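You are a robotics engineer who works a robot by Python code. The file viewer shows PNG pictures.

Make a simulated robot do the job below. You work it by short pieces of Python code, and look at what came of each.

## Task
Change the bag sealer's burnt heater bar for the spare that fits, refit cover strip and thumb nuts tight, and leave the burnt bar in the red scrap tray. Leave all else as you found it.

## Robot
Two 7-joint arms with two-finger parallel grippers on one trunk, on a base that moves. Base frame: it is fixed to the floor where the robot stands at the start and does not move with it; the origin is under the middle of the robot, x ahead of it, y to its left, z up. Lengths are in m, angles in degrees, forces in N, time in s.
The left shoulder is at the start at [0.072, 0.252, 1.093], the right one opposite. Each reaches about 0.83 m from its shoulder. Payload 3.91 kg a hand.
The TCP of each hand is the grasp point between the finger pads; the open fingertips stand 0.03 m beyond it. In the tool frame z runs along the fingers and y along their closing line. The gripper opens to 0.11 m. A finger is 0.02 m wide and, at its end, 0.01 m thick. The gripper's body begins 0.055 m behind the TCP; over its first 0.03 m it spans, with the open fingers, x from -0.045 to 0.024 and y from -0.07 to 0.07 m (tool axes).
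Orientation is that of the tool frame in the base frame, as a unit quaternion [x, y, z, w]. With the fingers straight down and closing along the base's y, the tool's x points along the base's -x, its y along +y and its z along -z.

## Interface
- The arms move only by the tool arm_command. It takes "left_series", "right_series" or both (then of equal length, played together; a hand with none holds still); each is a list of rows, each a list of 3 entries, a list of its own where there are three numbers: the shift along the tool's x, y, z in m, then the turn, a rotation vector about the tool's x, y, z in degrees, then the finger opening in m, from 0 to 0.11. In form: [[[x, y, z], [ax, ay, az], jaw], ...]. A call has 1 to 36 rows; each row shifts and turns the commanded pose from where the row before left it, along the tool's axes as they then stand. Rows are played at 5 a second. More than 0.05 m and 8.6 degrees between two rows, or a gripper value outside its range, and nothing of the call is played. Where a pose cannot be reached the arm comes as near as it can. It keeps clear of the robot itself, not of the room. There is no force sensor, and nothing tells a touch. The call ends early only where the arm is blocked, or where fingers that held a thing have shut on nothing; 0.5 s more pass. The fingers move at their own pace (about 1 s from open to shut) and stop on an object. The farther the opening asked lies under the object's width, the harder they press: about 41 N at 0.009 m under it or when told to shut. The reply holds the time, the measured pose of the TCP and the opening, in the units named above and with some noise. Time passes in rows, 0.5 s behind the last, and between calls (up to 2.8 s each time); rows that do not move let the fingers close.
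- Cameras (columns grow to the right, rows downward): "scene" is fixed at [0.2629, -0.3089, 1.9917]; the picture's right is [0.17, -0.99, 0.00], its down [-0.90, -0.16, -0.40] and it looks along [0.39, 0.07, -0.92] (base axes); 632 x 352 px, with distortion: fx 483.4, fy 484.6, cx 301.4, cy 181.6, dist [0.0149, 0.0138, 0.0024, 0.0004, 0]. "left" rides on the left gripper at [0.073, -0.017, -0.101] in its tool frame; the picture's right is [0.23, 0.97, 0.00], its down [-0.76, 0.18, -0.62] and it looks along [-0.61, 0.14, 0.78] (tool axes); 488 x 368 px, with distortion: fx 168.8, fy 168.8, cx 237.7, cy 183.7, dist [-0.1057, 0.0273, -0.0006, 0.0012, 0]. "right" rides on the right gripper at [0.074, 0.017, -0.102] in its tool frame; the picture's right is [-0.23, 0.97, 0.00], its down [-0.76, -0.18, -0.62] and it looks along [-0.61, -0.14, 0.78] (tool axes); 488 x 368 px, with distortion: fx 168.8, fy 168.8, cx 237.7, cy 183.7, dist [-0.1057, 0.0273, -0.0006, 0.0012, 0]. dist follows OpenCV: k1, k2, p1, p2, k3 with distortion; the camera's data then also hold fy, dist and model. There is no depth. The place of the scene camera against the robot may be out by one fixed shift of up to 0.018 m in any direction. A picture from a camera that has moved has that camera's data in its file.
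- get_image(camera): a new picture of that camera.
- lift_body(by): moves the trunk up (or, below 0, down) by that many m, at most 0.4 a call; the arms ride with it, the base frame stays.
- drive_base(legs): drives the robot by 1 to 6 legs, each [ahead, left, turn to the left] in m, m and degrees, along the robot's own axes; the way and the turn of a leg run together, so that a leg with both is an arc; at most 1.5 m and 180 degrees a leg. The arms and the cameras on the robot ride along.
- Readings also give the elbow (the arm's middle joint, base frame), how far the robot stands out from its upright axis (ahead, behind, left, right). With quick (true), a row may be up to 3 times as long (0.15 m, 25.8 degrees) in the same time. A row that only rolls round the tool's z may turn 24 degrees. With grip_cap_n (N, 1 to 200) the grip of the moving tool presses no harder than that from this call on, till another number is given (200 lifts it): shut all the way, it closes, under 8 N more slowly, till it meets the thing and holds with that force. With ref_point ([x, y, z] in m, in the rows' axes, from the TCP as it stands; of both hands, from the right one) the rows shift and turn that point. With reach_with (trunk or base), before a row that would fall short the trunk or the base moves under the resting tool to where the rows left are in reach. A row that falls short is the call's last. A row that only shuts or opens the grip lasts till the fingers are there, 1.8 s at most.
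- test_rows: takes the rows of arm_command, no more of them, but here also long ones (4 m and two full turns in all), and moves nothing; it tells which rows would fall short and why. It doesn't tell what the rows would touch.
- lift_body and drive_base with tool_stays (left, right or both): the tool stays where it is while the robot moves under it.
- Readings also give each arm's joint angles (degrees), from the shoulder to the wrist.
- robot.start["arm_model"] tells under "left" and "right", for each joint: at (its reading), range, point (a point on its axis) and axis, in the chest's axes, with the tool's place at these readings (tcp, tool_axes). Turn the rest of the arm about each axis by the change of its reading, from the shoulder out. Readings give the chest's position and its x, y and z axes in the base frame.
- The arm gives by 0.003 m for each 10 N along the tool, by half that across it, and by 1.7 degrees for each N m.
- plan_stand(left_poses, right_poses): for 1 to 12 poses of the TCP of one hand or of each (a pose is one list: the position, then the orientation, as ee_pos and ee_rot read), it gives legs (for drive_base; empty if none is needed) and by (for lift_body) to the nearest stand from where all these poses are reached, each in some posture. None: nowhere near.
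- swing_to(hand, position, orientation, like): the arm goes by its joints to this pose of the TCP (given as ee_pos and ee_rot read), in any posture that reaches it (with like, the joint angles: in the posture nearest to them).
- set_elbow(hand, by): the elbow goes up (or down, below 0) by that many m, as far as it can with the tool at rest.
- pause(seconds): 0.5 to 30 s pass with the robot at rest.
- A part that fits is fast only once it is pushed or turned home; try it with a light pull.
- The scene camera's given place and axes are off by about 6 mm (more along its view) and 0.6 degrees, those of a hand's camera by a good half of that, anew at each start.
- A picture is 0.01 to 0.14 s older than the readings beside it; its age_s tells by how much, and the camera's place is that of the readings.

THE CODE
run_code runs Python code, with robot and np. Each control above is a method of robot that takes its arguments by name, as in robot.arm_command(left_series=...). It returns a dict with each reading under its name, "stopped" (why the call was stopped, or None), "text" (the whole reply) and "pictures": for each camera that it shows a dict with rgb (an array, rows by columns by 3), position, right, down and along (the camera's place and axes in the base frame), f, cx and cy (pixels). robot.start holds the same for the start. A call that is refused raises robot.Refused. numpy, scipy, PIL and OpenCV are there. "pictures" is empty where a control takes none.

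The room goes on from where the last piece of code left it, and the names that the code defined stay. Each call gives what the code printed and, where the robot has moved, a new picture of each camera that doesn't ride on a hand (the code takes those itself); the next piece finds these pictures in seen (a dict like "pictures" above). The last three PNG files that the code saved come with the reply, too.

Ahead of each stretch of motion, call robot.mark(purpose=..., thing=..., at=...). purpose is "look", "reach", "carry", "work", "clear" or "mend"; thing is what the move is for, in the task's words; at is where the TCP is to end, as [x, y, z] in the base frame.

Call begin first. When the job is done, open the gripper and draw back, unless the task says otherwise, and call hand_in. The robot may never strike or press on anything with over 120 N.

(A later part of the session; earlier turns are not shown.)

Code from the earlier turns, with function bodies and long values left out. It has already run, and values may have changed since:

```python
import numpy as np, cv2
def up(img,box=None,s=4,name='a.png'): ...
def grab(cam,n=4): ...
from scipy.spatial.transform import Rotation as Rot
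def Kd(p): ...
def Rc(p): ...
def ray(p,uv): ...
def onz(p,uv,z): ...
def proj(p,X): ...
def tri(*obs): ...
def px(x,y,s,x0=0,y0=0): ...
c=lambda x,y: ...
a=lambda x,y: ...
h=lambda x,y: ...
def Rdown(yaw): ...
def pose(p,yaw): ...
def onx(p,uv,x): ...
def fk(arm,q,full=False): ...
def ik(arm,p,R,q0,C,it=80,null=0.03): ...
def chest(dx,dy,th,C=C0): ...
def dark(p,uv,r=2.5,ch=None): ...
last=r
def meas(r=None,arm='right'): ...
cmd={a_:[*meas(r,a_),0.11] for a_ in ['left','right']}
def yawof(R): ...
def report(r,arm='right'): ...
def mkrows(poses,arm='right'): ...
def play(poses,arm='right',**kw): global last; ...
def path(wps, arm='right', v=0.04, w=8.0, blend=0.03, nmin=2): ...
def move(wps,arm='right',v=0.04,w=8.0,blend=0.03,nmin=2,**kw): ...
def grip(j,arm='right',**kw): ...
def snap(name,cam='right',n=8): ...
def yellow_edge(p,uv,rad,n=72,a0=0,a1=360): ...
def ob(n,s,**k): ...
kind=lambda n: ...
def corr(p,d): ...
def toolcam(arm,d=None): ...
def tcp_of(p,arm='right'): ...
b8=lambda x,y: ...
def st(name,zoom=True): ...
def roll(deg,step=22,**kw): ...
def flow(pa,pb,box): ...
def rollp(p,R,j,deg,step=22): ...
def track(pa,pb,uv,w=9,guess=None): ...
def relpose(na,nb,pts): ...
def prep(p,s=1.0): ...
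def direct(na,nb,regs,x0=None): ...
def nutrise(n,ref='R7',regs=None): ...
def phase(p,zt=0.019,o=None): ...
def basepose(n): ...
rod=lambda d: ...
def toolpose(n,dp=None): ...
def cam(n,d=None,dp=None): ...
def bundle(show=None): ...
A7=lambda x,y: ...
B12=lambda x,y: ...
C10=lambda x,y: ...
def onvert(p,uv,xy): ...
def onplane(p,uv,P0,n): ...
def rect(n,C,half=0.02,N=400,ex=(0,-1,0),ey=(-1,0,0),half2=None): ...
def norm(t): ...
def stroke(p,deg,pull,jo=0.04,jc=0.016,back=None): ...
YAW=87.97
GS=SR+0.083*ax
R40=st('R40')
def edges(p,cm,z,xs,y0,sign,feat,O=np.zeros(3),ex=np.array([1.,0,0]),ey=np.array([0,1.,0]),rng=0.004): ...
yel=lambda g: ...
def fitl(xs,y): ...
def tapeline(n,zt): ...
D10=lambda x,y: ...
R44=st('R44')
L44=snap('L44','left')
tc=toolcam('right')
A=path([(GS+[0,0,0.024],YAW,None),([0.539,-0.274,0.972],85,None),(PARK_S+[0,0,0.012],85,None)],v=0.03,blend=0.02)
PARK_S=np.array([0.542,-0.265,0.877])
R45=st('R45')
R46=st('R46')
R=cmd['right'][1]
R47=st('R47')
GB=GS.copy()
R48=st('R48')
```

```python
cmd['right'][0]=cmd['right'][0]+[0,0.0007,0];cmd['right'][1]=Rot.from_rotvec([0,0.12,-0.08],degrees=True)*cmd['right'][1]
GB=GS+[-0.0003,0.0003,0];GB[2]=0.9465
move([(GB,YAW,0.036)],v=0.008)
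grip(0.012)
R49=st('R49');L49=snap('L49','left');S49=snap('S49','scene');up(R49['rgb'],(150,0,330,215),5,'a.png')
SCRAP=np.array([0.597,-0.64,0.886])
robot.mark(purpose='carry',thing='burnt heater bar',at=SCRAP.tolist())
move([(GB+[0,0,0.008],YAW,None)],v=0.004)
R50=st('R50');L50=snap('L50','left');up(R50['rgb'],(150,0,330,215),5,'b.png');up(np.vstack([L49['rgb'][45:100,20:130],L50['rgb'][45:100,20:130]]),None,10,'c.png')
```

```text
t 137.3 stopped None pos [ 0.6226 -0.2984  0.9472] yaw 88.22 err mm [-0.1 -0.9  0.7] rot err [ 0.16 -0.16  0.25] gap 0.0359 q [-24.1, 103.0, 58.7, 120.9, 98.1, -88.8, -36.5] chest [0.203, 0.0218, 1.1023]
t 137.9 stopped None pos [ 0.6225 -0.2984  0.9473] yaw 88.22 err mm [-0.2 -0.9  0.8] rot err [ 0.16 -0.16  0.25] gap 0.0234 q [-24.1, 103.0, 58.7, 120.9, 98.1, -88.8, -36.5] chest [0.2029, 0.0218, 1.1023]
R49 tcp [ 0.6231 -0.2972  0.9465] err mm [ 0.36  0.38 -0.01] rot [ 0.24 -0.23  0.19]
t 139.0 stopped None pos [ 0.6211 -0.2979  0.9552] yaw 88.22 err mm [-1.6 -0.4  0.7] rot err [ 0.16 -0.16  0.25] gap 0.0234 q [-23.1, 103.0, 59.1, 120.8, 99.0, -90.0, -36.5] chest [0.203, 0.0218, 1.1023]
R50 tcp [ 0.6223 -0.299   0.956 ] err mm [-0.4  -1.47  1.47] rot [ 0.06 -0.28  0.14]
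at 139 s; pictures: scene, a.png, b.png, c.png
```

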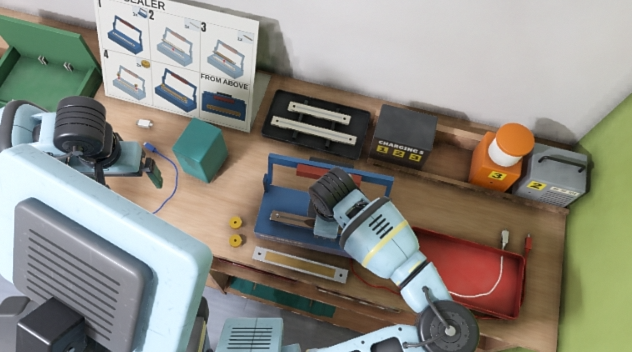

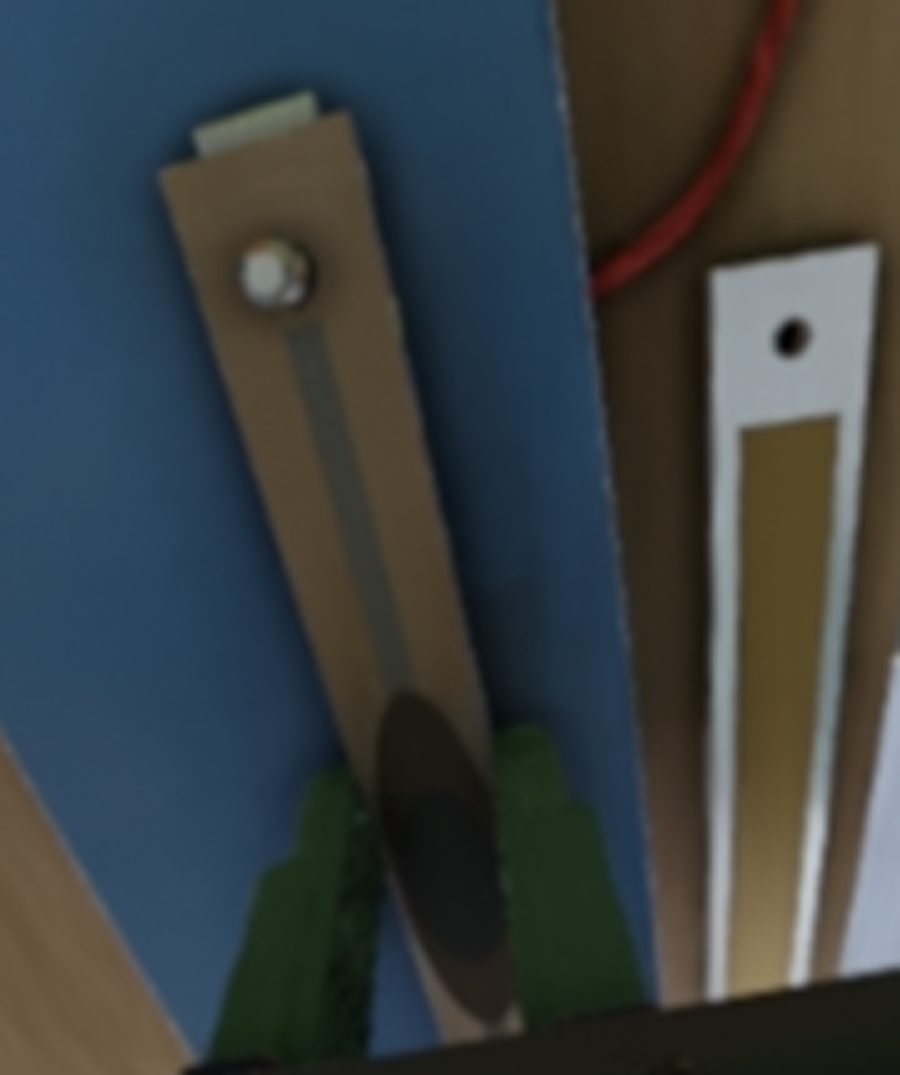

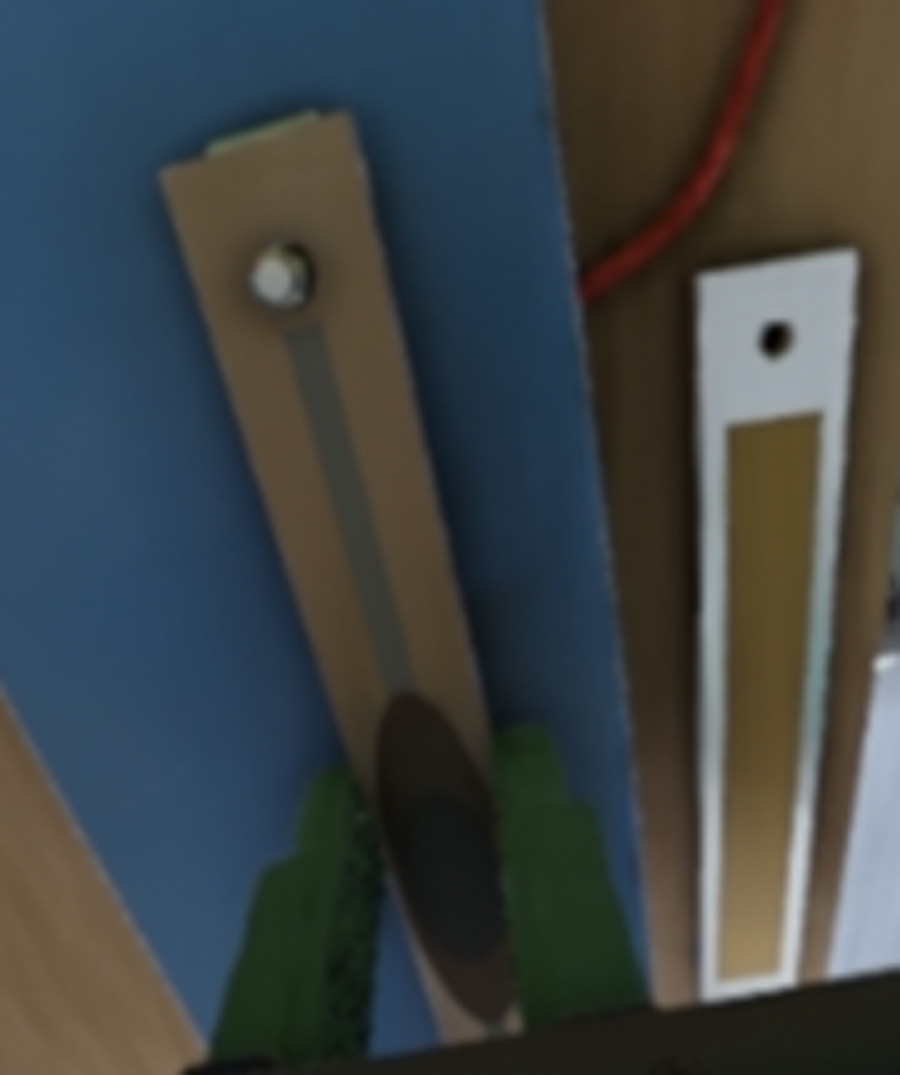

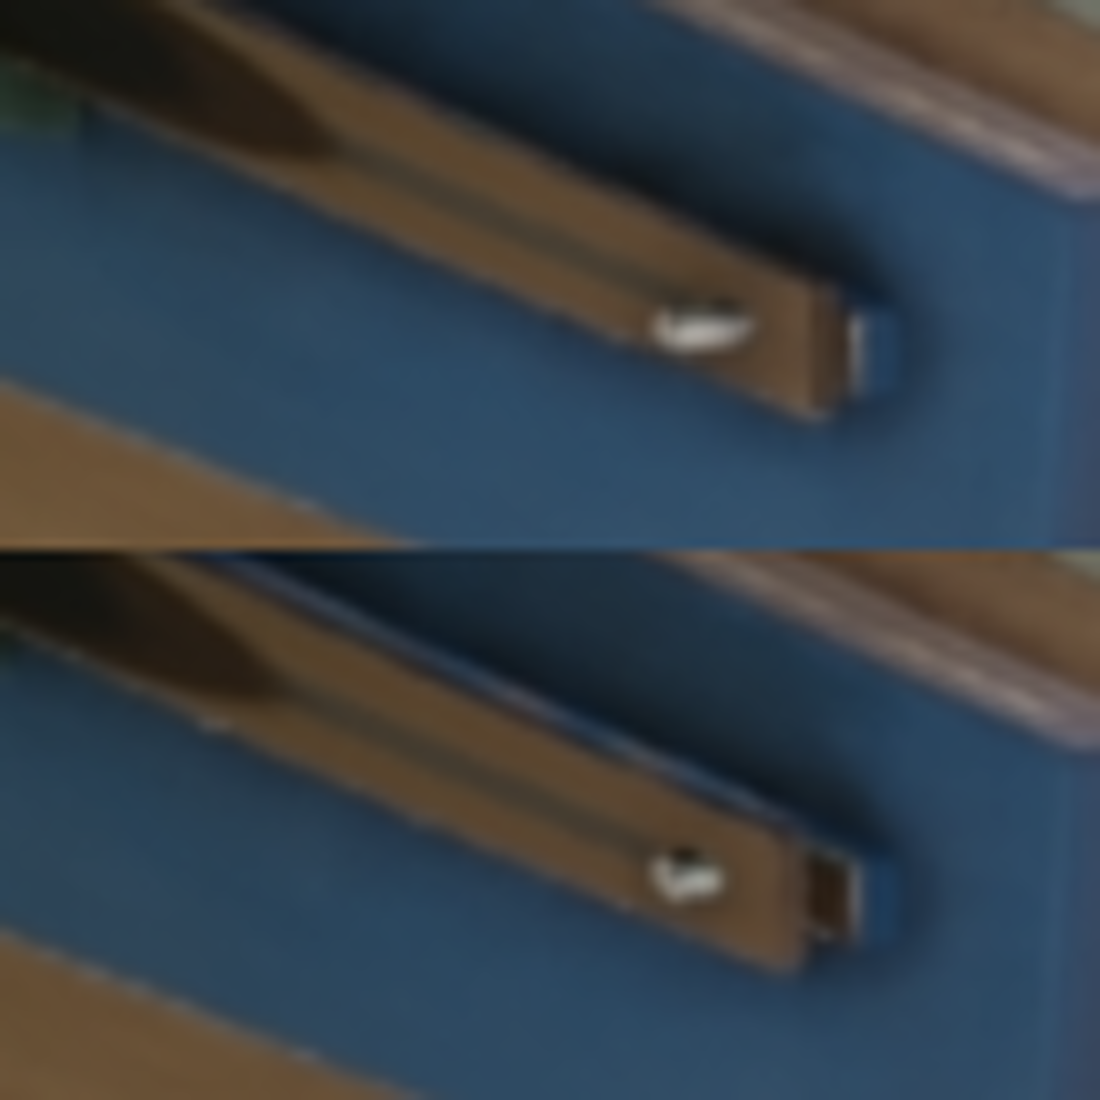

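```python
move([(GB+[0,0,0.028],YAW,None)],v=0.006)
R51=st('R51');L51=snap('L51','left');S51=snap('S51','scene');up(R51['rgb'],(150,0,330,215),5,'b.png');up(L51['rgb'][45:100,20:130],None,10,'c.png')
print(tri((cam('S0'),px(408,515,6,330,200)),(cam('R7'),h(1055,330)),(cam('R18'),h(1005,190))))
for u in [(490,160),(1170,340),(1125,717),(408,515)]:print(onz(cam('S0'),px(*u,6,330,200),0.885))
print('floor',[onz(cam('S0'),px(*u,6,330,200),0.85) for u in [(495,200),(1125,365),(1090,690),(800,578),(1030,400),(450,470)]])
cs=cam('S51');hl=[dark(S51,c(*u),2.2) for u in [(223,246),(662,356),(323,158),(626,232)]]
print('long R',tri((cs,hl[1]),(cam('R40'),dark(R40,h(210,501),2.5)),(cam('R48'),dark(R48,h(196,513),2.5)),(cam('R27'),h(1141,590))))
print('long L',tri((cs,hl[0]),(cam('R18'),h(82,537)),(cam('R45'),h(256,828)),(cam('R24'),A7(395,1030))))
print('short',tri((cs,hl[3]),(cam('R48'),h(158,570))),tri((cs,hl[2]),(cam('R48'),h(317,714))))
```

```text
t 140.3 stopped None pos [ 0.6218 -0.298   0.975 ] yaw 88.22 err mm [-0.9 -0.5  0.5] rot err [ 0.24 -0.09  0.25] gap 0.0234 q [-20.9, 103.5, 60.1, 120.0, 101.2, -92.4, -36.8] chest [0.203, 0.0218, 1.1023]
R51 tcp [ 0.6227 -0.298   0.9743] err mm [-0.05 -0.44 -0.22] rot [ 0.18 -0.15  0.16]
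(array([ 0.53  , -0.4804,  0.8674]), [0.0012, 0.0022, 0.0015])
[ 0.6708 -0.4951  0.885 ]
[ 0.6449 -0.7578  0.885 ]
[ 0.4994 -0.7402  0.885 ]
[ 0.5254 -0.4765  0.885 ]
floor [array([ 0.6671, -0.5046,  0.85  ]), array([ 0.6436, -0.7548,  0.85  ]), array([ 0.5145, -0.7413,  0.85  ]), array([ 0.5367, -0.6323,  0.85  ]), array([ 0.6226, -0.7183,  0.85  ]), array([ 0.5541, -0.4965,  0.85  ])]
long R (array([ 0.8875, -0.3198,  0.8688]), [0.0004, 0.0002, 0.0006, 0.0007])
long L (array([ 0.836 , -0.2024,  0.9197]), [0.0791, 0.0512, 0.0425, 0.0807])
short (array([ 0.9469, -0.2959,  0.8687]), [0.0, 0.0]) (array([ 0.9621, -0.1562,  0.8681]), [0.0, 0.0])
at 140 s; pictures: scene, b.png, c.png
```

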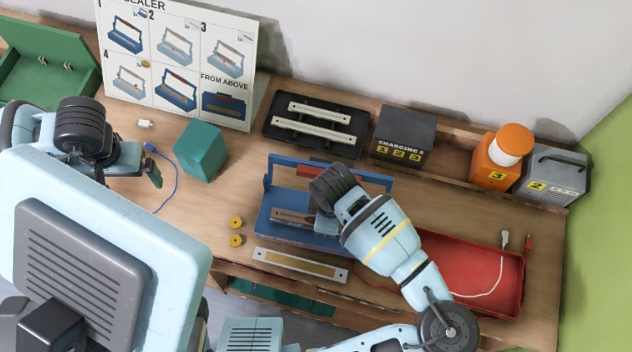

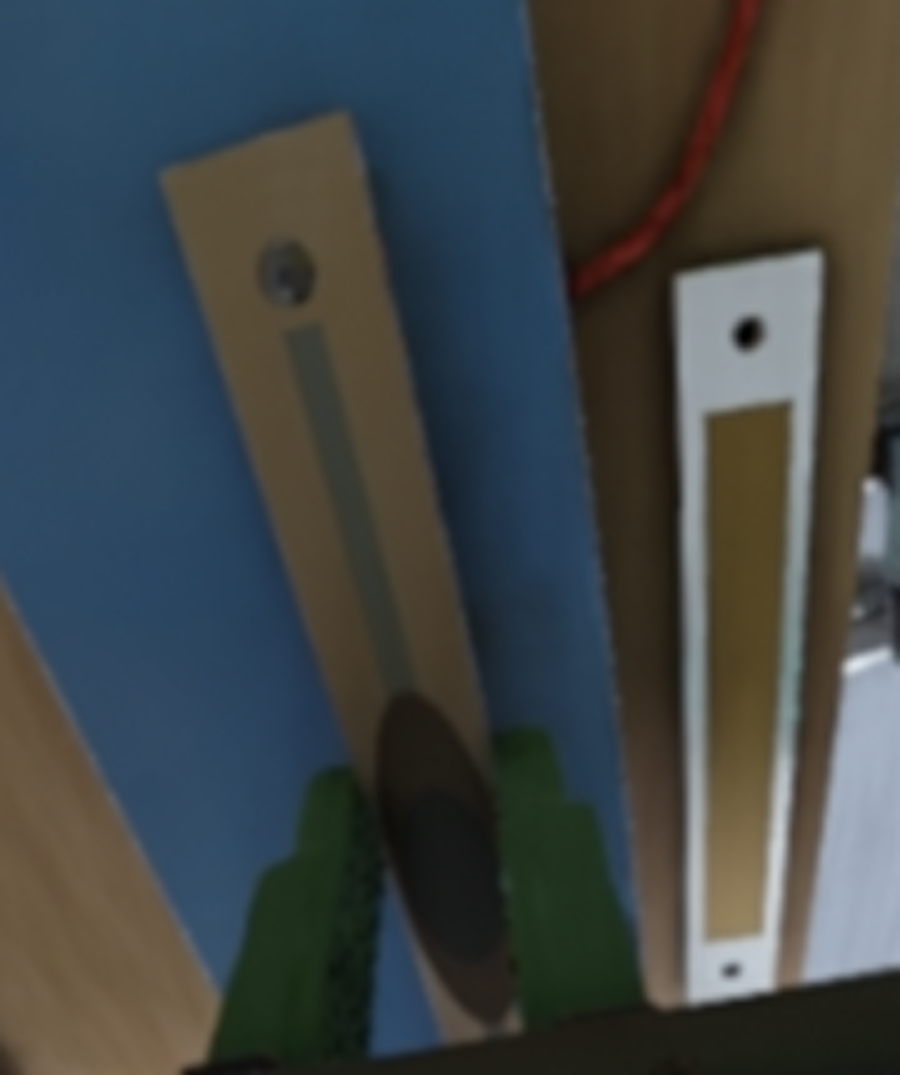

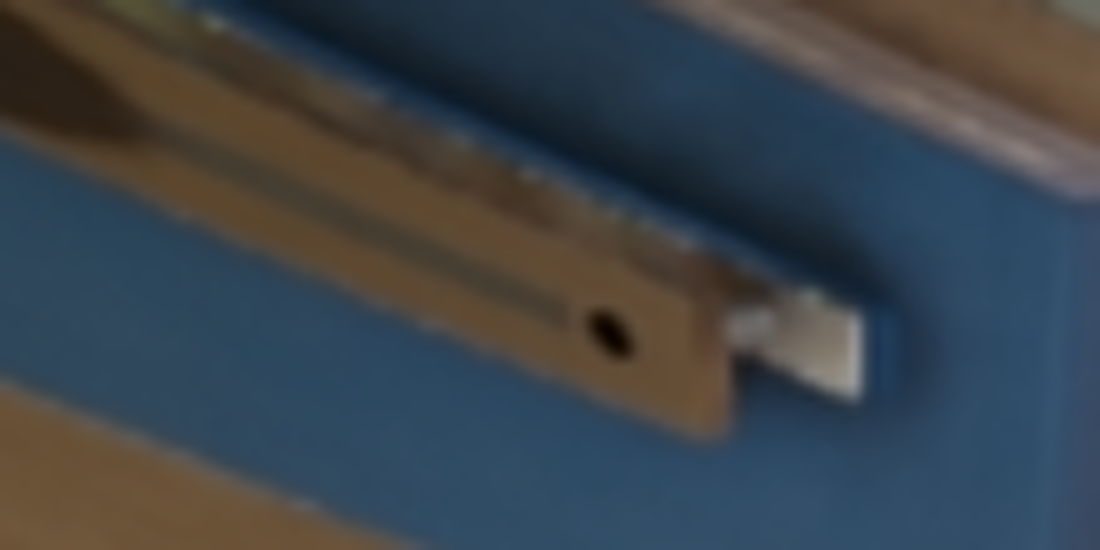

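```python
SCRAP=np.array([0.59,-0.639,0.8835])
robot.mark(purpose='carry',thing='burnt heater bar',at=SCRAP.tolist())
A=path([(GB+[-0.002,-0.005,0.046],YAW,None),([0.59,-0.635,0.98],84.5,None),(SCRAP+[0,0,0.035],84.5,None)],v=0.04,blend=0.025)
print(robot.test_rows(right_series=mkrows(A))['text']);play(A)
R52=st('R52');up(R52['rgb'],None,3,'a.png');S52=snap('S52','scene');L52=snap('L52','left');up(S52['rgb'],(240,180,560,340),4,'b.png');print(last['right_elbow'])
```

```text
every row is in reach
t 143.1 stopped None pos [ 0.5905 -0.6398  0.918 ] yaw 84.81 err mm [ 0.5 -0.8 -0.5] rot err [-0.01 -0.16  0.31] gap 0.0234 q [-18.8, 78.2, 62.7, 79.7, 80.1, -101.2, -96.0] chest [0.203, 0.0216, 1.1022]
R52 tcp [ 0.5903 -0.6401  0.9177] err mm [ 0.31 -1.09 -0.78] rot [ 0.08 -0.06  0.41]
[0.2966, -0.5533, 1.0552]
at 143 s; pictures: scene, a.png, b.png
```

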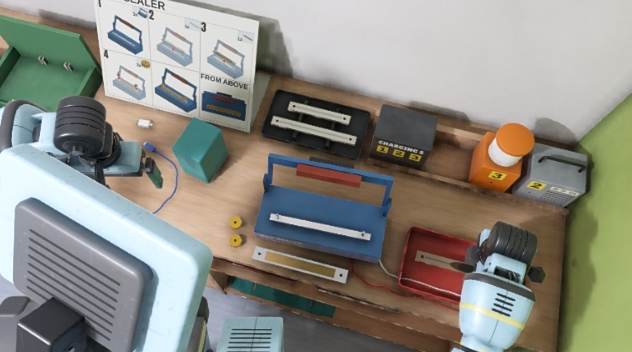

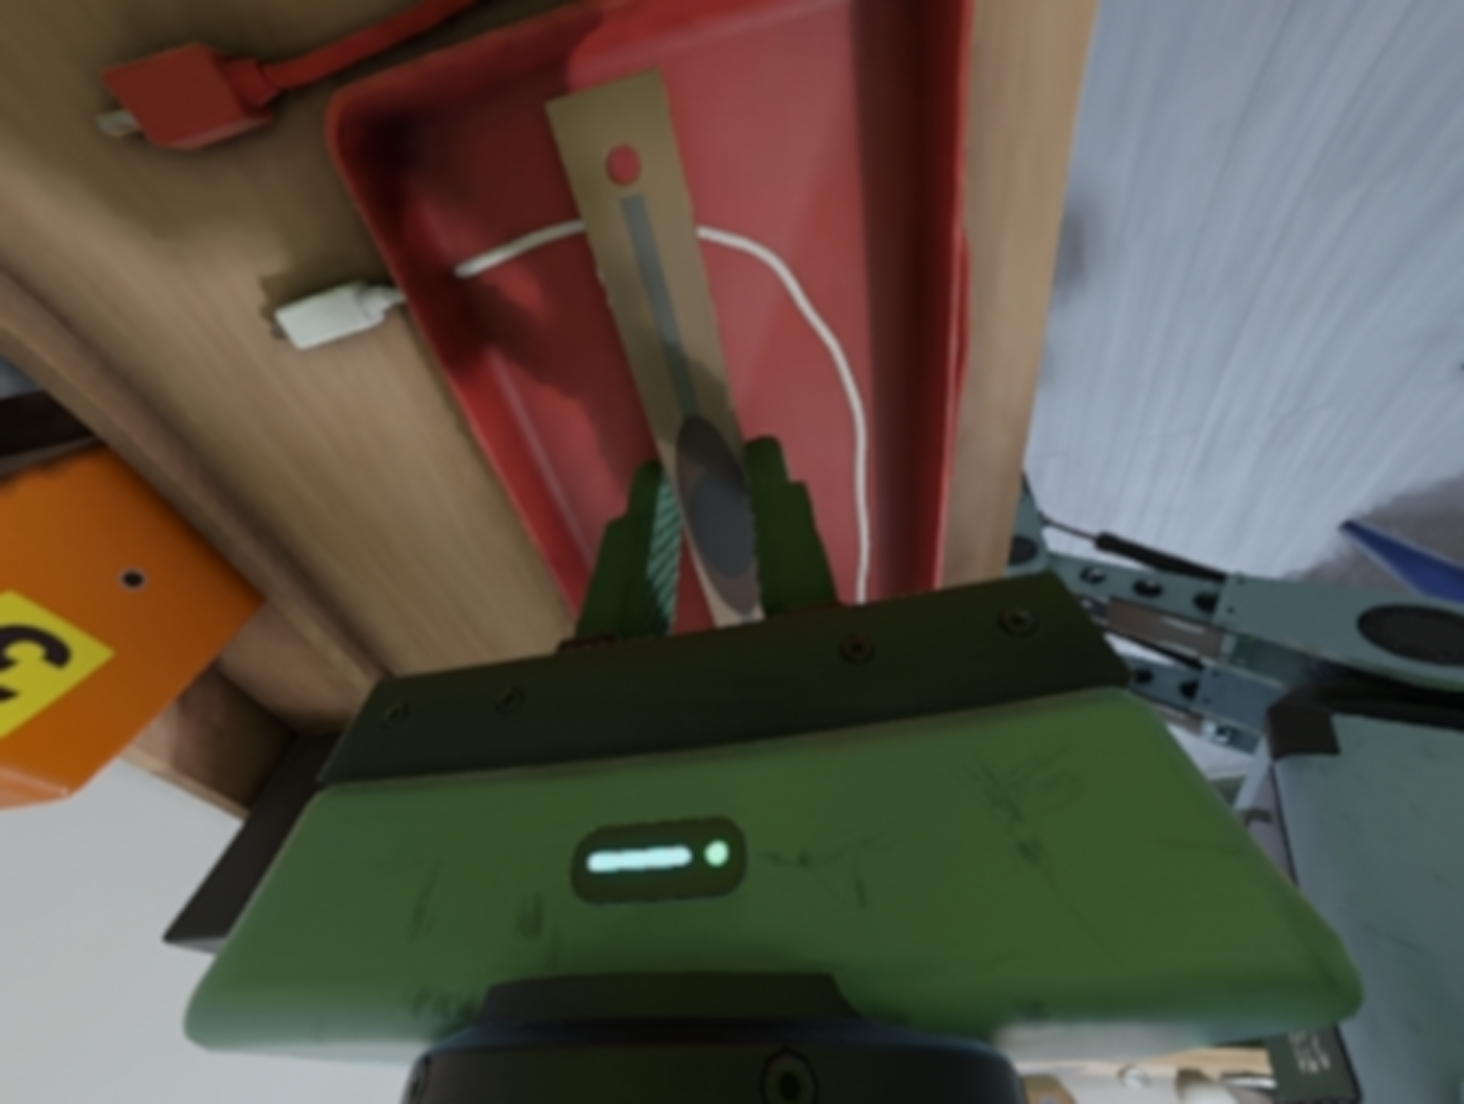

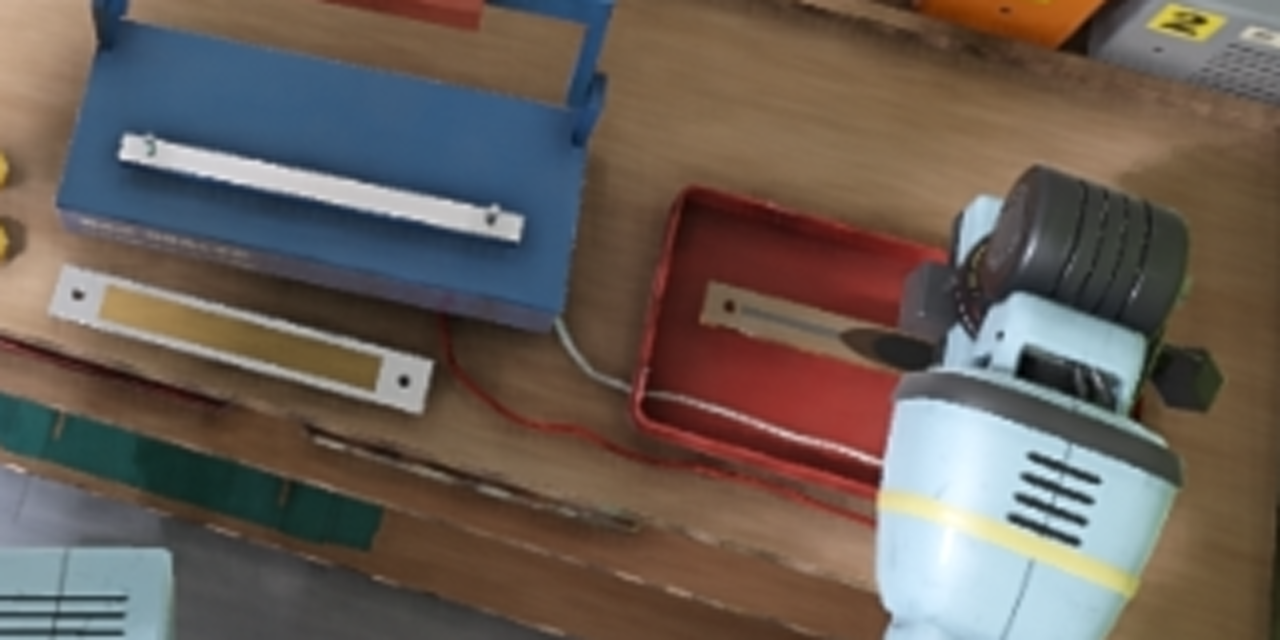

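```python
print(onz(cam('R52'),h(700,38),0.85),onz(cam('R52'),h(603,85),0.894))
move([(SCRAP+[0,0.001,0],84.5,None)],v=0.01)
R53=st('R53');up(R53['rgb'],None,2,'a.png')
robot.mark(purpose='clear',thing='burnt heater bar',at=(SCRAP+[0,0,0.06]).tolist())
grip(0.04)
R54=st('R54');up(R54['rgb'],None,2,'b.png')
HR=np.array([0.8875,-0.3198,0.8688]);HL=onz(cs,hl[0],0.8688);print(HL,np.linalg.norm(HL-HR));bx=(HL-HR)/np.linalg.norm(HL-HR);YS=np.degrees(np.arctan2(bx[1],bx[0]))
GP=HR+0.083*bx;GP[2]=0.8688+0.0247;print(GP,YS)
print(last['text'])
```

```text
[ 0.559  -0.7437  0.85  ] [ 0.5807 -0.736   0.894 ]
t 144.7 stopped None pos [ 0.5904 -0.638   0.8834] yaw 84.81 err mm [ 0.4  0.  -0.1] rot err [-0.01 -0.16  0.31] gap 0.0234 q [-21.9, 77.6, 59.2, 80.0, 81.5, -94.8, -95.5] chest [0.2022, 0.021, 1.103]
R53 tcp [ 0.5912 -0.6395  0.8828] err mm [ 1.18 -1.5  -0.72] rot [ 0.09 -0.16  0.34]
t 145.2 stopped None pos [ 0.5905 -0.638   0.8834] yaw 84.57 err mm [ 0.5  0.  -0.1] rot err [0.   0.   0.07] gap 0.0401 q [-21.8, 77.6, 59.1, 80.0, 81.5, -94.8, -95.1] chest [0.2022, 0.021, 1.103]
R54 tcp [ 0.5902 -0.6378  0.883 ] err mm [ 0.22  0.25 -0.54] rot [ 0.02 -0.07  0.02]
[ 0.9088 -0.1206  0.8688] 0.20031217318617742
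[ 0.8963 -0.2373  0.8935] 83.88566423669823
time: 145.2
left_ee_pos: [0.5745, 0.0917, 1.1563]
left_ee_rot: [-0.087, 0.996, 0.0, 0.0]
left_finger_gap: 0.11
left_joint angles: [142.4, 10.1, -72.5, 86.9, -67.8, 111.1, -95.6]
left_elbow: [0.4719, 0.3536, 1.226]
right_ee_pos: [0.5905, -0.638, 0.8834]
right_ee_rot: [-0.673, 0.74, 0.0, 0.0]
right_finger_gap: 0.0401
right_joint angles: [-21.8, 77.6, 59.1, 80.0, 81.5, -94.8, -95.1]
right_elbow: [0.2956, -0.5547, 1.0517]
right joints allow a turn about the tool's z of: [270.0, -70.0]
trunk travel left (down, up): [-0.357, 0.157]
robot x, y, heading: [0.1502, 0.0111, 10.0]
stands out: [0.481, 0.305, 0.351, 0.811]
chest position: [0.2022, 0.021, 1.103]
chest axes: [[0.8504, 0.1498, -0.5044], [-0.1735, 0.9848, 0.0], [0.4968, 0.0875, 0.8635]]
at 145 s; pictures: scene, a.png, b.png
```

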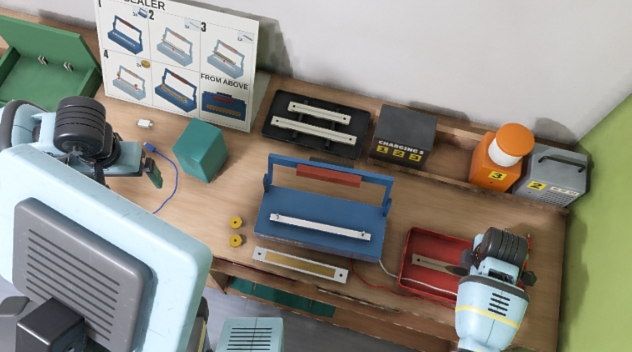

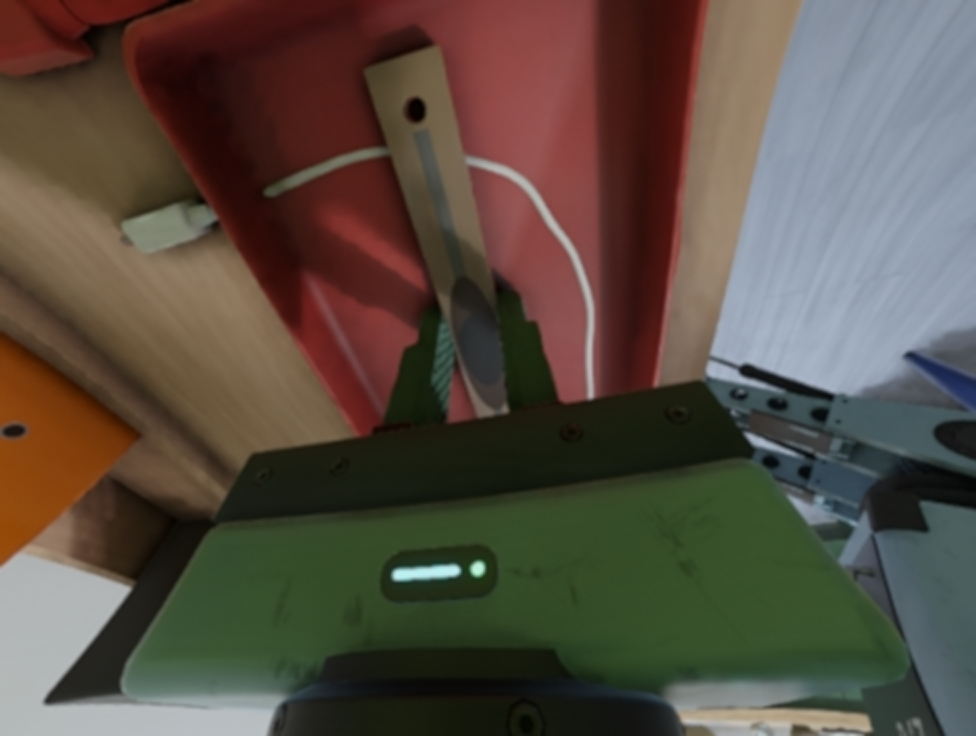

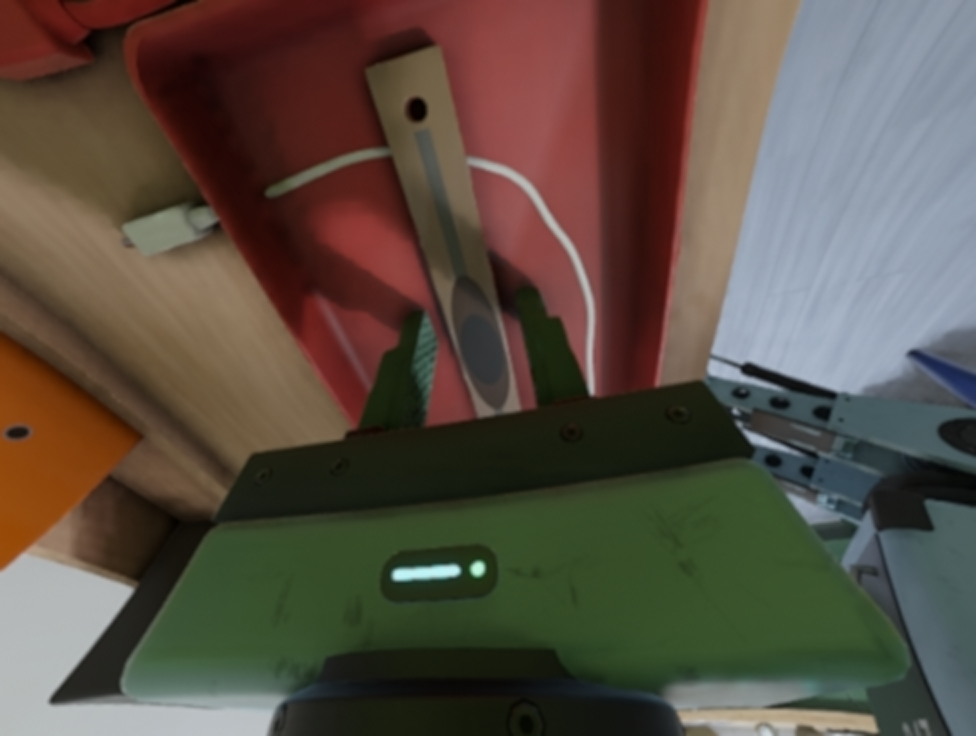

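```python
print('handle',tri((cs,c(422,462)),(cam('L0'),px(580,885,8,20,110))), [onz(cs,c(*u),1.035) for u in [(422,462),(683,512)]])
def manifold(p,R,q0,C,steps=40):
    out=[]
    for sg in [1,-1]:
        q,e,el=ik('right',p,R,q0,C,null=0);prevn=None
        for k in range(steps):
            P,A_,pts,axs=fk('right',q,True);J=np.r_[np.cross(axs,P-pts).T,axs.T];n=np.linalg.svd(J)[2][-1]
            n=n*(sg*np.sign(n[2]) if prevn is None else np.sign(n@prevn));prevn=n
            q2,e,el=ik('right',p,R,q+8*n,C,it=12,null=0)
            if e>1e-3 or np.linalg.norm(q2-q)<2:break
            q=q2;out.append((el[2],el,q))
    return sorted(out,key=lambda x:x[0])
for adv in [0.07,0.1]:
    C=chest(0.1502+adv*0.985,0.0111+adv*0.174,10)
    for p in [GP,GP+[0,0,0.2]]:
        m=manifold(p,Rdown(YS),[-30,140,55,70,110,-80,-50],C);print(adv,p)
        for x in m[::3]:print('   ',x[1].round(3),x[2].round(0))
```

```text
handle (array([ 0.7079, -0.2509,  1.0576]), [0.0191, 0.0191]) [array([ 0.7359, -0.2372,  1.035 ]), array([ 0.7326, -0.3336,  1.035 ])]
0.07 [ 0.8963 -0.2373  0.8935]
    [ 0.622 -0.379  1.069] [-66. 135. 100.  68.  84. -93. -51.]
    [ 0.623 -0.379  1.101] [-57. 135.  83.  68.  94. -86. -51.]
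    [ 0.624 -0.372  1.136] [-47. 137.  66.  68. 104. -79. -52.]
    [ 0.625 -0.349  1.179] [-37. 143.  43.  68. 121. -69. -56.]
0.07 [ 0.8963 -0.2373  1.0935]
    [ 0.635 -0.341  1.157] [ -48.  143.  107.   55.   84. -115.  -56.]
    [ 0.627 -0.346  1.179] [ -42.  142.   93.   55.   93. -110.  -56.]
    [ 0.617 -0.345  1.207] [ -34.  142.   76.   55.  106. -103.  -57.]
    [ 0.605 -0.332  1.245] [-24. 146.  52.  55. 122. -94. -61.]
0.1 [ 0.8963 -0.2373  0.8935]
    [ 0.635 -0.4    1.071] [-66. 130.  99.  78.  85. -93. -46.]
    [ 0.635 -0.4    1.105] [-55. 130.  82.  78.  94. -86. -46.]
    [ 0.636 -0.393  1.142] [-45. 132.  64.  78. 103. -78. -47.]
    [ 0.638 -0.369  1.19 ] [-33. 138.  42.  78. 117. -67. -52.]
    [ 0.64  -0.34   1.222] [-27. 145.  27.  78. 131. -60. -57.]
0.1 [ 0.8963 -0.2373  1.0935]
    [ 0.648 -0.369  1.155] [ -47.  136.  105.   67.   89. -115.  -50.]
    [ 0.637 -0.373  1.187] [ -38.  136.   87.   67.  100. -107.  -50.]
    [ 0.625 -0.37   1.22 ] [ -28.  137.   69.   67.  110. -100.  -52.]
    [ 0.611 -0.352  1.263] [-17. 142.  46.  67. 125. -91. -57.]
at 145 s; pictures: none, as the robot has not moved
```

```python
print('card',[onz(cs,a(648,52),z) for z in (1.0,1.1)],onz(cs,a(626,331),0.85),'box',onz(cs,a(955,259),0.96),onz(cs,a(938,340),0.96))
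hd=np.array([np.cos(np.radians(10)),np.sin(np.radians(10)),0])
robot.mark(purpose='reach',thing='spare heater bar',at=GP.tolist())
T0=GP-0.1*hd;T0[2]=1.105
A=path([([0.59,-0.635,0.96],84.5,None),([0.63,-0.53,1.105],84.5,None),(T0,YS,0.04)],v=0.045,blend=0.06)
t=robot.test_rows(right_series=mkrows(A))['text'];print(t)
if t.startswith('every'):
    play(A);print(last['right_elbow']);R55=st('R55');up(R55['rgb'],None,3,'a.png')
```

```text
card [array([ 1.1186, -0.0376,  1.    ]), array([ 1.0317, -0.0646,  1.1   ])] [ 0.8718 -0.0541  0.85  ] box [ 0.95   -0.3825  0.96  ] [ 0.8559 -0.3765  0.96  ]
right hand would fall short: row 6, 7, 8 (row 6: joint 1, 6 at its end (1 is at the shoulder); short by 0.036 m and 0.0 degrees; another posture of the arm reaches the last pose; with reach_with the robot looks for a place from which the rows are in reach)
at 145 s; pictures: scene
```

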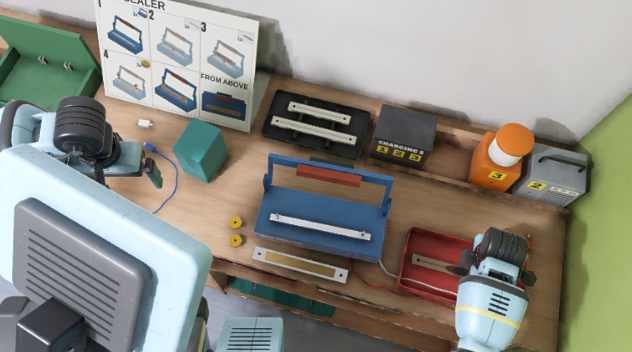

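```python
cands=[[([0.59,-0.635,0.96],84.5,None),([0.61,-0.42,1.01],84.5,None),([0.645,-0.3,1.105],84.5,None),(T0,YS,0.04)],
       [([0.59,-0.635,0.96],84.5,None),([0.60,-0.45,0.99],84.5,None),([0.615,-0.3,1.01],84.5,None),([0.645,-0.26,1.105],84.5,None),(T0,YS,0.04)]]
for w in cands:
    A=path(w,v=0.042,blend=0.05);print(len(A),robot.test_rows(right_series=mkrows(A))['text'])
C=chest(0.1502,0.0111,10)
for x in manifold(cmd['right'][0],Rdown(84.5),last['right_joint angles'],C)[::3]:print('   ',x[1].round(3),x[2].round(0))
```

```text
17 every row is in reach
18 every row is in reach
    [ 0.326 -0.525  0.959] [  24.   64.   41.   81.   55. -115. -103.]
    [ 0.306 -0.543  0.998] [   9.   70.   43.   81.   68. -106.  -98.]
    [ 0.296 -0.552  1.032] [ -9.  75.  52.  81.  77. -99. -95.]
    [ 0.292 -0.557  1.065] [-34.  79.  68.  81.  85. -92. -94.]
    [ 0.292 -0.558  1.084] [-53.  80.  82.  81.  89. -88. -94.]
at 145 s; pictures: scene
```

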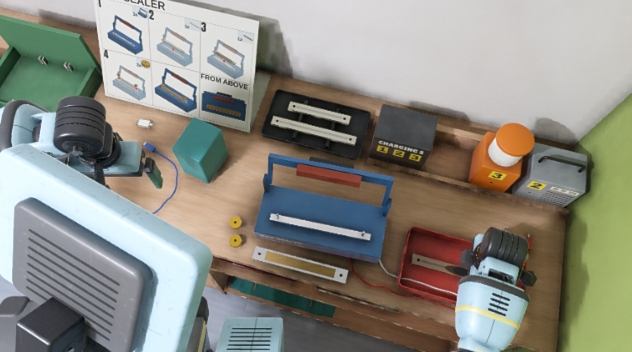

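```python
move(cands[0],v=0.042,blend=0.05);print(last['right_elbow'])
R55=st('R55')
def drive(d):
    global last
    b0=np.array(last['robot x, y, heading'])
    last=robot.drive_base(legs=[[d,0,0]]);b1=np.array(last['robot x, y, heading']);print(b0,b1,last['stopped'])
    for a_ in cmd: cmd[a_][0]=cmd[a_][0]+d*hd
    report(last)
drive(0.1)
R56=st('R56');up(R56['rgb'],None,3,'a.png');print(last['right_elbow'])
L56=snap('L56','left');up(L56['rgb'],None,2,'b.png')
```

```text
t 149.0 stopped None pos [ 0.7974 -0.2543  1.1042] yaw 84.00 err mm [-0.5  0.3 -0.8] rot err [ 0.16 -0.01  0.11] gap 0.0401 q [-27.8, 137.7, 69.5, 65.3, 110.4, -101.2, -53.3] chest [0.2023, 0.021, 1.1031]
[0.524, -0.3798, 1.2229]
R55 tcp [ 0.7975 -0.2544  1.1046] err mm [-0.31  0.23 -0.36] rot [ 0.17 -0.05  0.11]
[ 0.1502  0.0111 10.    ] [0.2511 0.029  9.8   ] None
t 150.8 stopped None pos [ 0.8948 -0.2378  1.1053] yaw 84.16 err mm [-1.5 -0.5  0.3] rot err [ 0.14 -0.33  0.28] gap 0.0401 q [-27.7, 137.5, 69.5, 65.6, 110.3, -101.1, -53.2] chest [0.3016, 0.0398, 1.1027]
R56 tcp [ 0.894  -0.238   1.1051] err mm [-2.34 -0.72  0.12] rot [ 0.17 -0.22  0.15]
[0.6196, -0.367, 1.2239]
at 151 s; pictures: scene, a.png, b.png
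```

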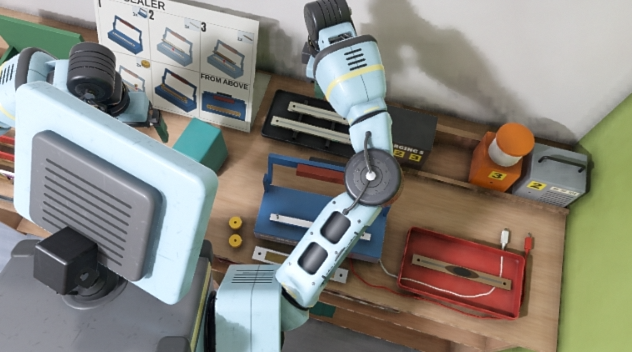

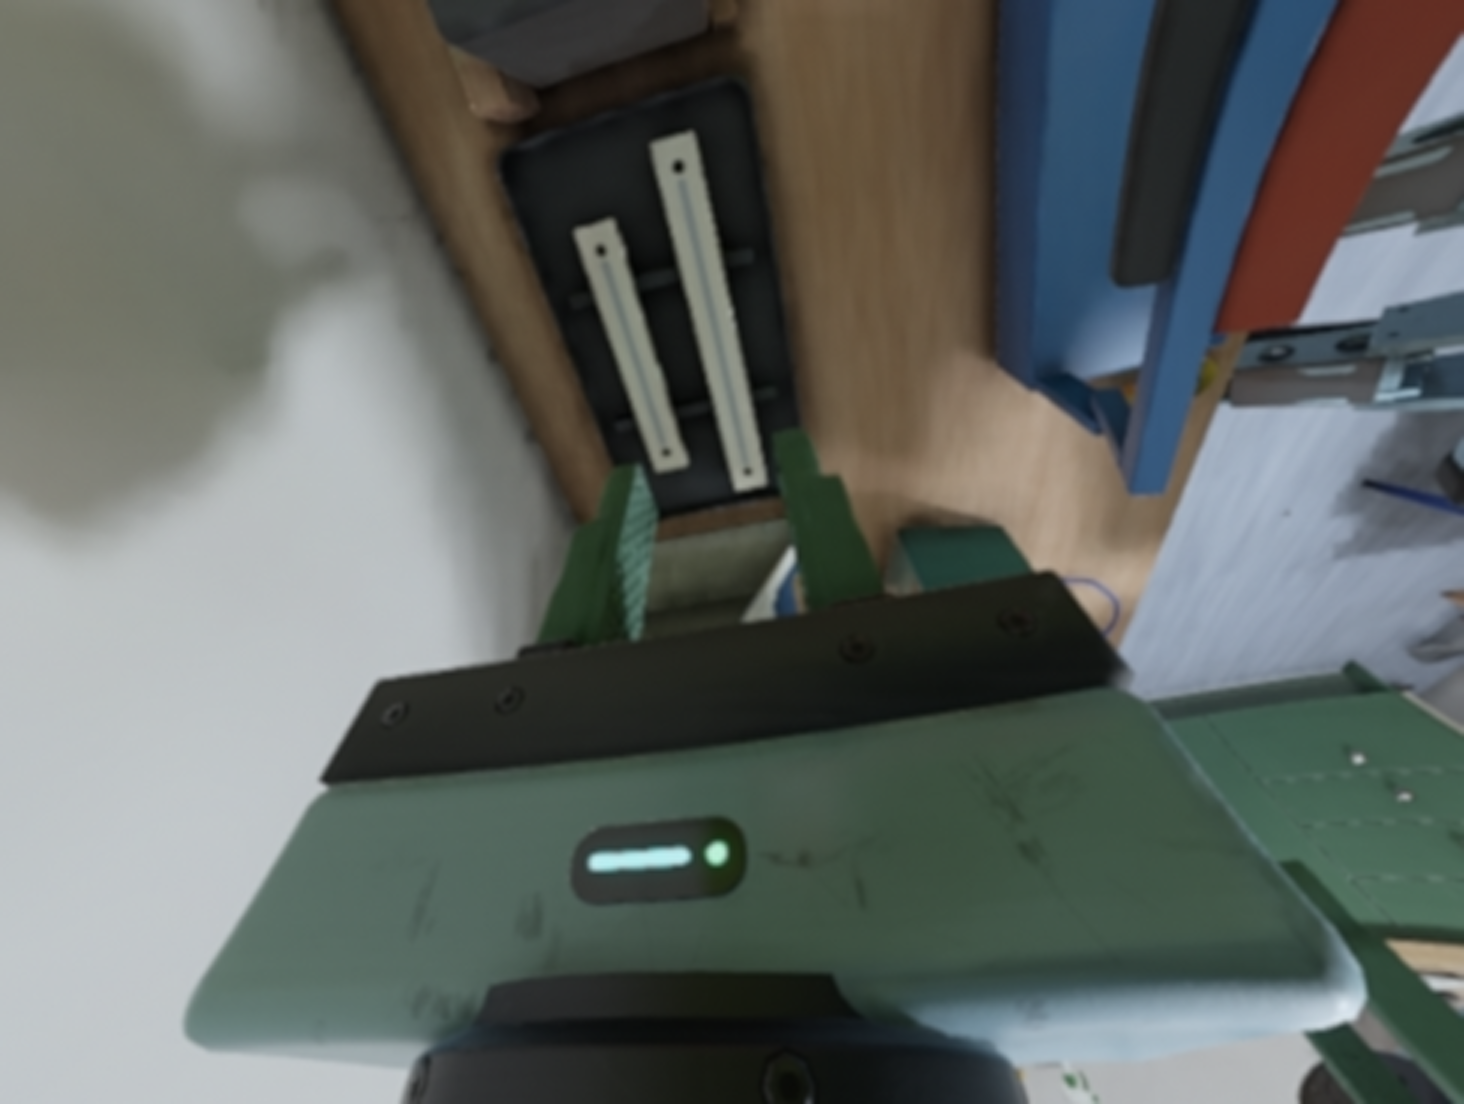

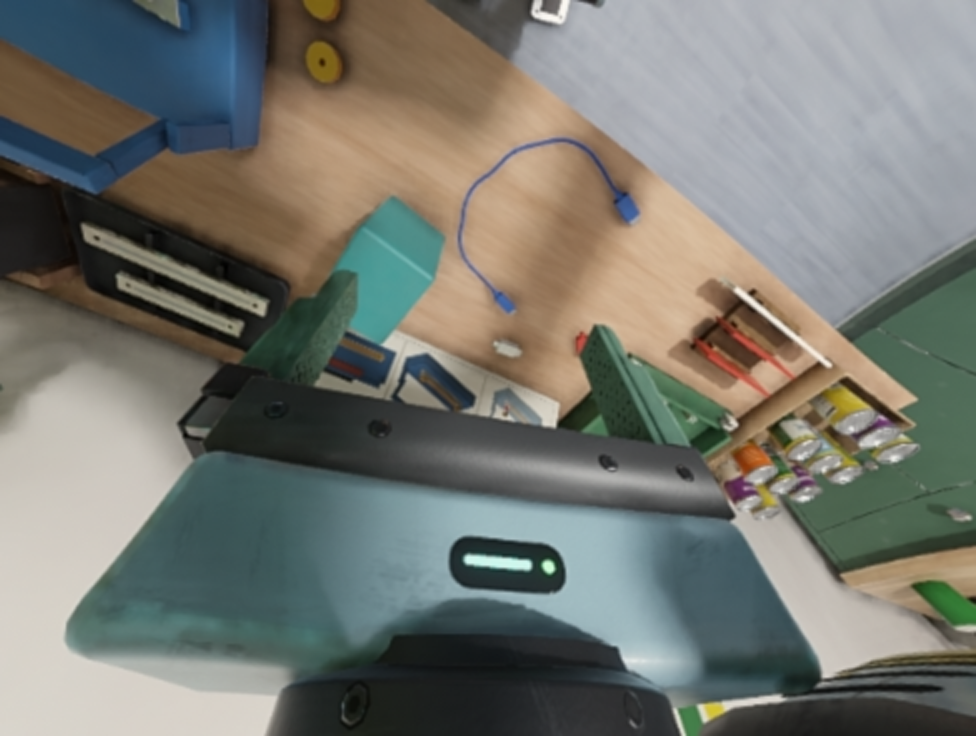

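```python
def sync(n,wp=0.8,wr=0.8):
    P,R=basepose(n);p,Rc_,j=cmd['right']
    cmd['right']=[p+wp*(P-p),Rot.from_rotvec(wr*(Rot.from_matrix(R)*Rc_.inv()).as_rotvec())*Rc_,j]
sync('R56')
print('handle',tri((cs,c(422,462)),(cam('R56'),h(1130,283))),'arm',tri((cs,c(175,440)),(cam('R56'),h(1130,492))))
u1=dark(R56,h(678,166),3);u2=dark(R56,h(747,471),2.2);print(onz(cam('R56'),u1,0.8688),onz(cam('R56'),u2,0.8688))
move([([GP[0],GP[1],0.955],YS,0.04)],v=0.035)
R57=st('R57');up(R57['rgb'],None,3,'a.png');print(last['right_elbow'])
```

```text
handle (array([ 0.7407, -0.2376,  1.0244]), [0.0012, 0.0012]) arm (array([ 0.731 , -0.1468,  1.0288]), [0.0014, 0.0014])
[ 0.8865 -0.3212  0.8688] [ 0.9075 -0.123   0.8688]
t 152.3 stopped None pos [ 0.8968 -0.2374  0.9531] yaw 84.09 err mm [ 0.5 -0.1 -1.9] rot err [-0.01 -0.16  0.2 ] gap 0.0401 q [-38.3, 132.1, 63.9, 77.4, 106.0, -83.5, -48.6] chest [0.3006, 0.0392, 1.1021]
R57 tcp [ 0.8972 -0.2359  0.9535] err mm [ 0.9   1.38 -1.5 ] rot [ 0.17 -0.19  0.16]
[0.6305, -0.3896, 1.1684]
at 152 s; pictures: scene, a.png
```

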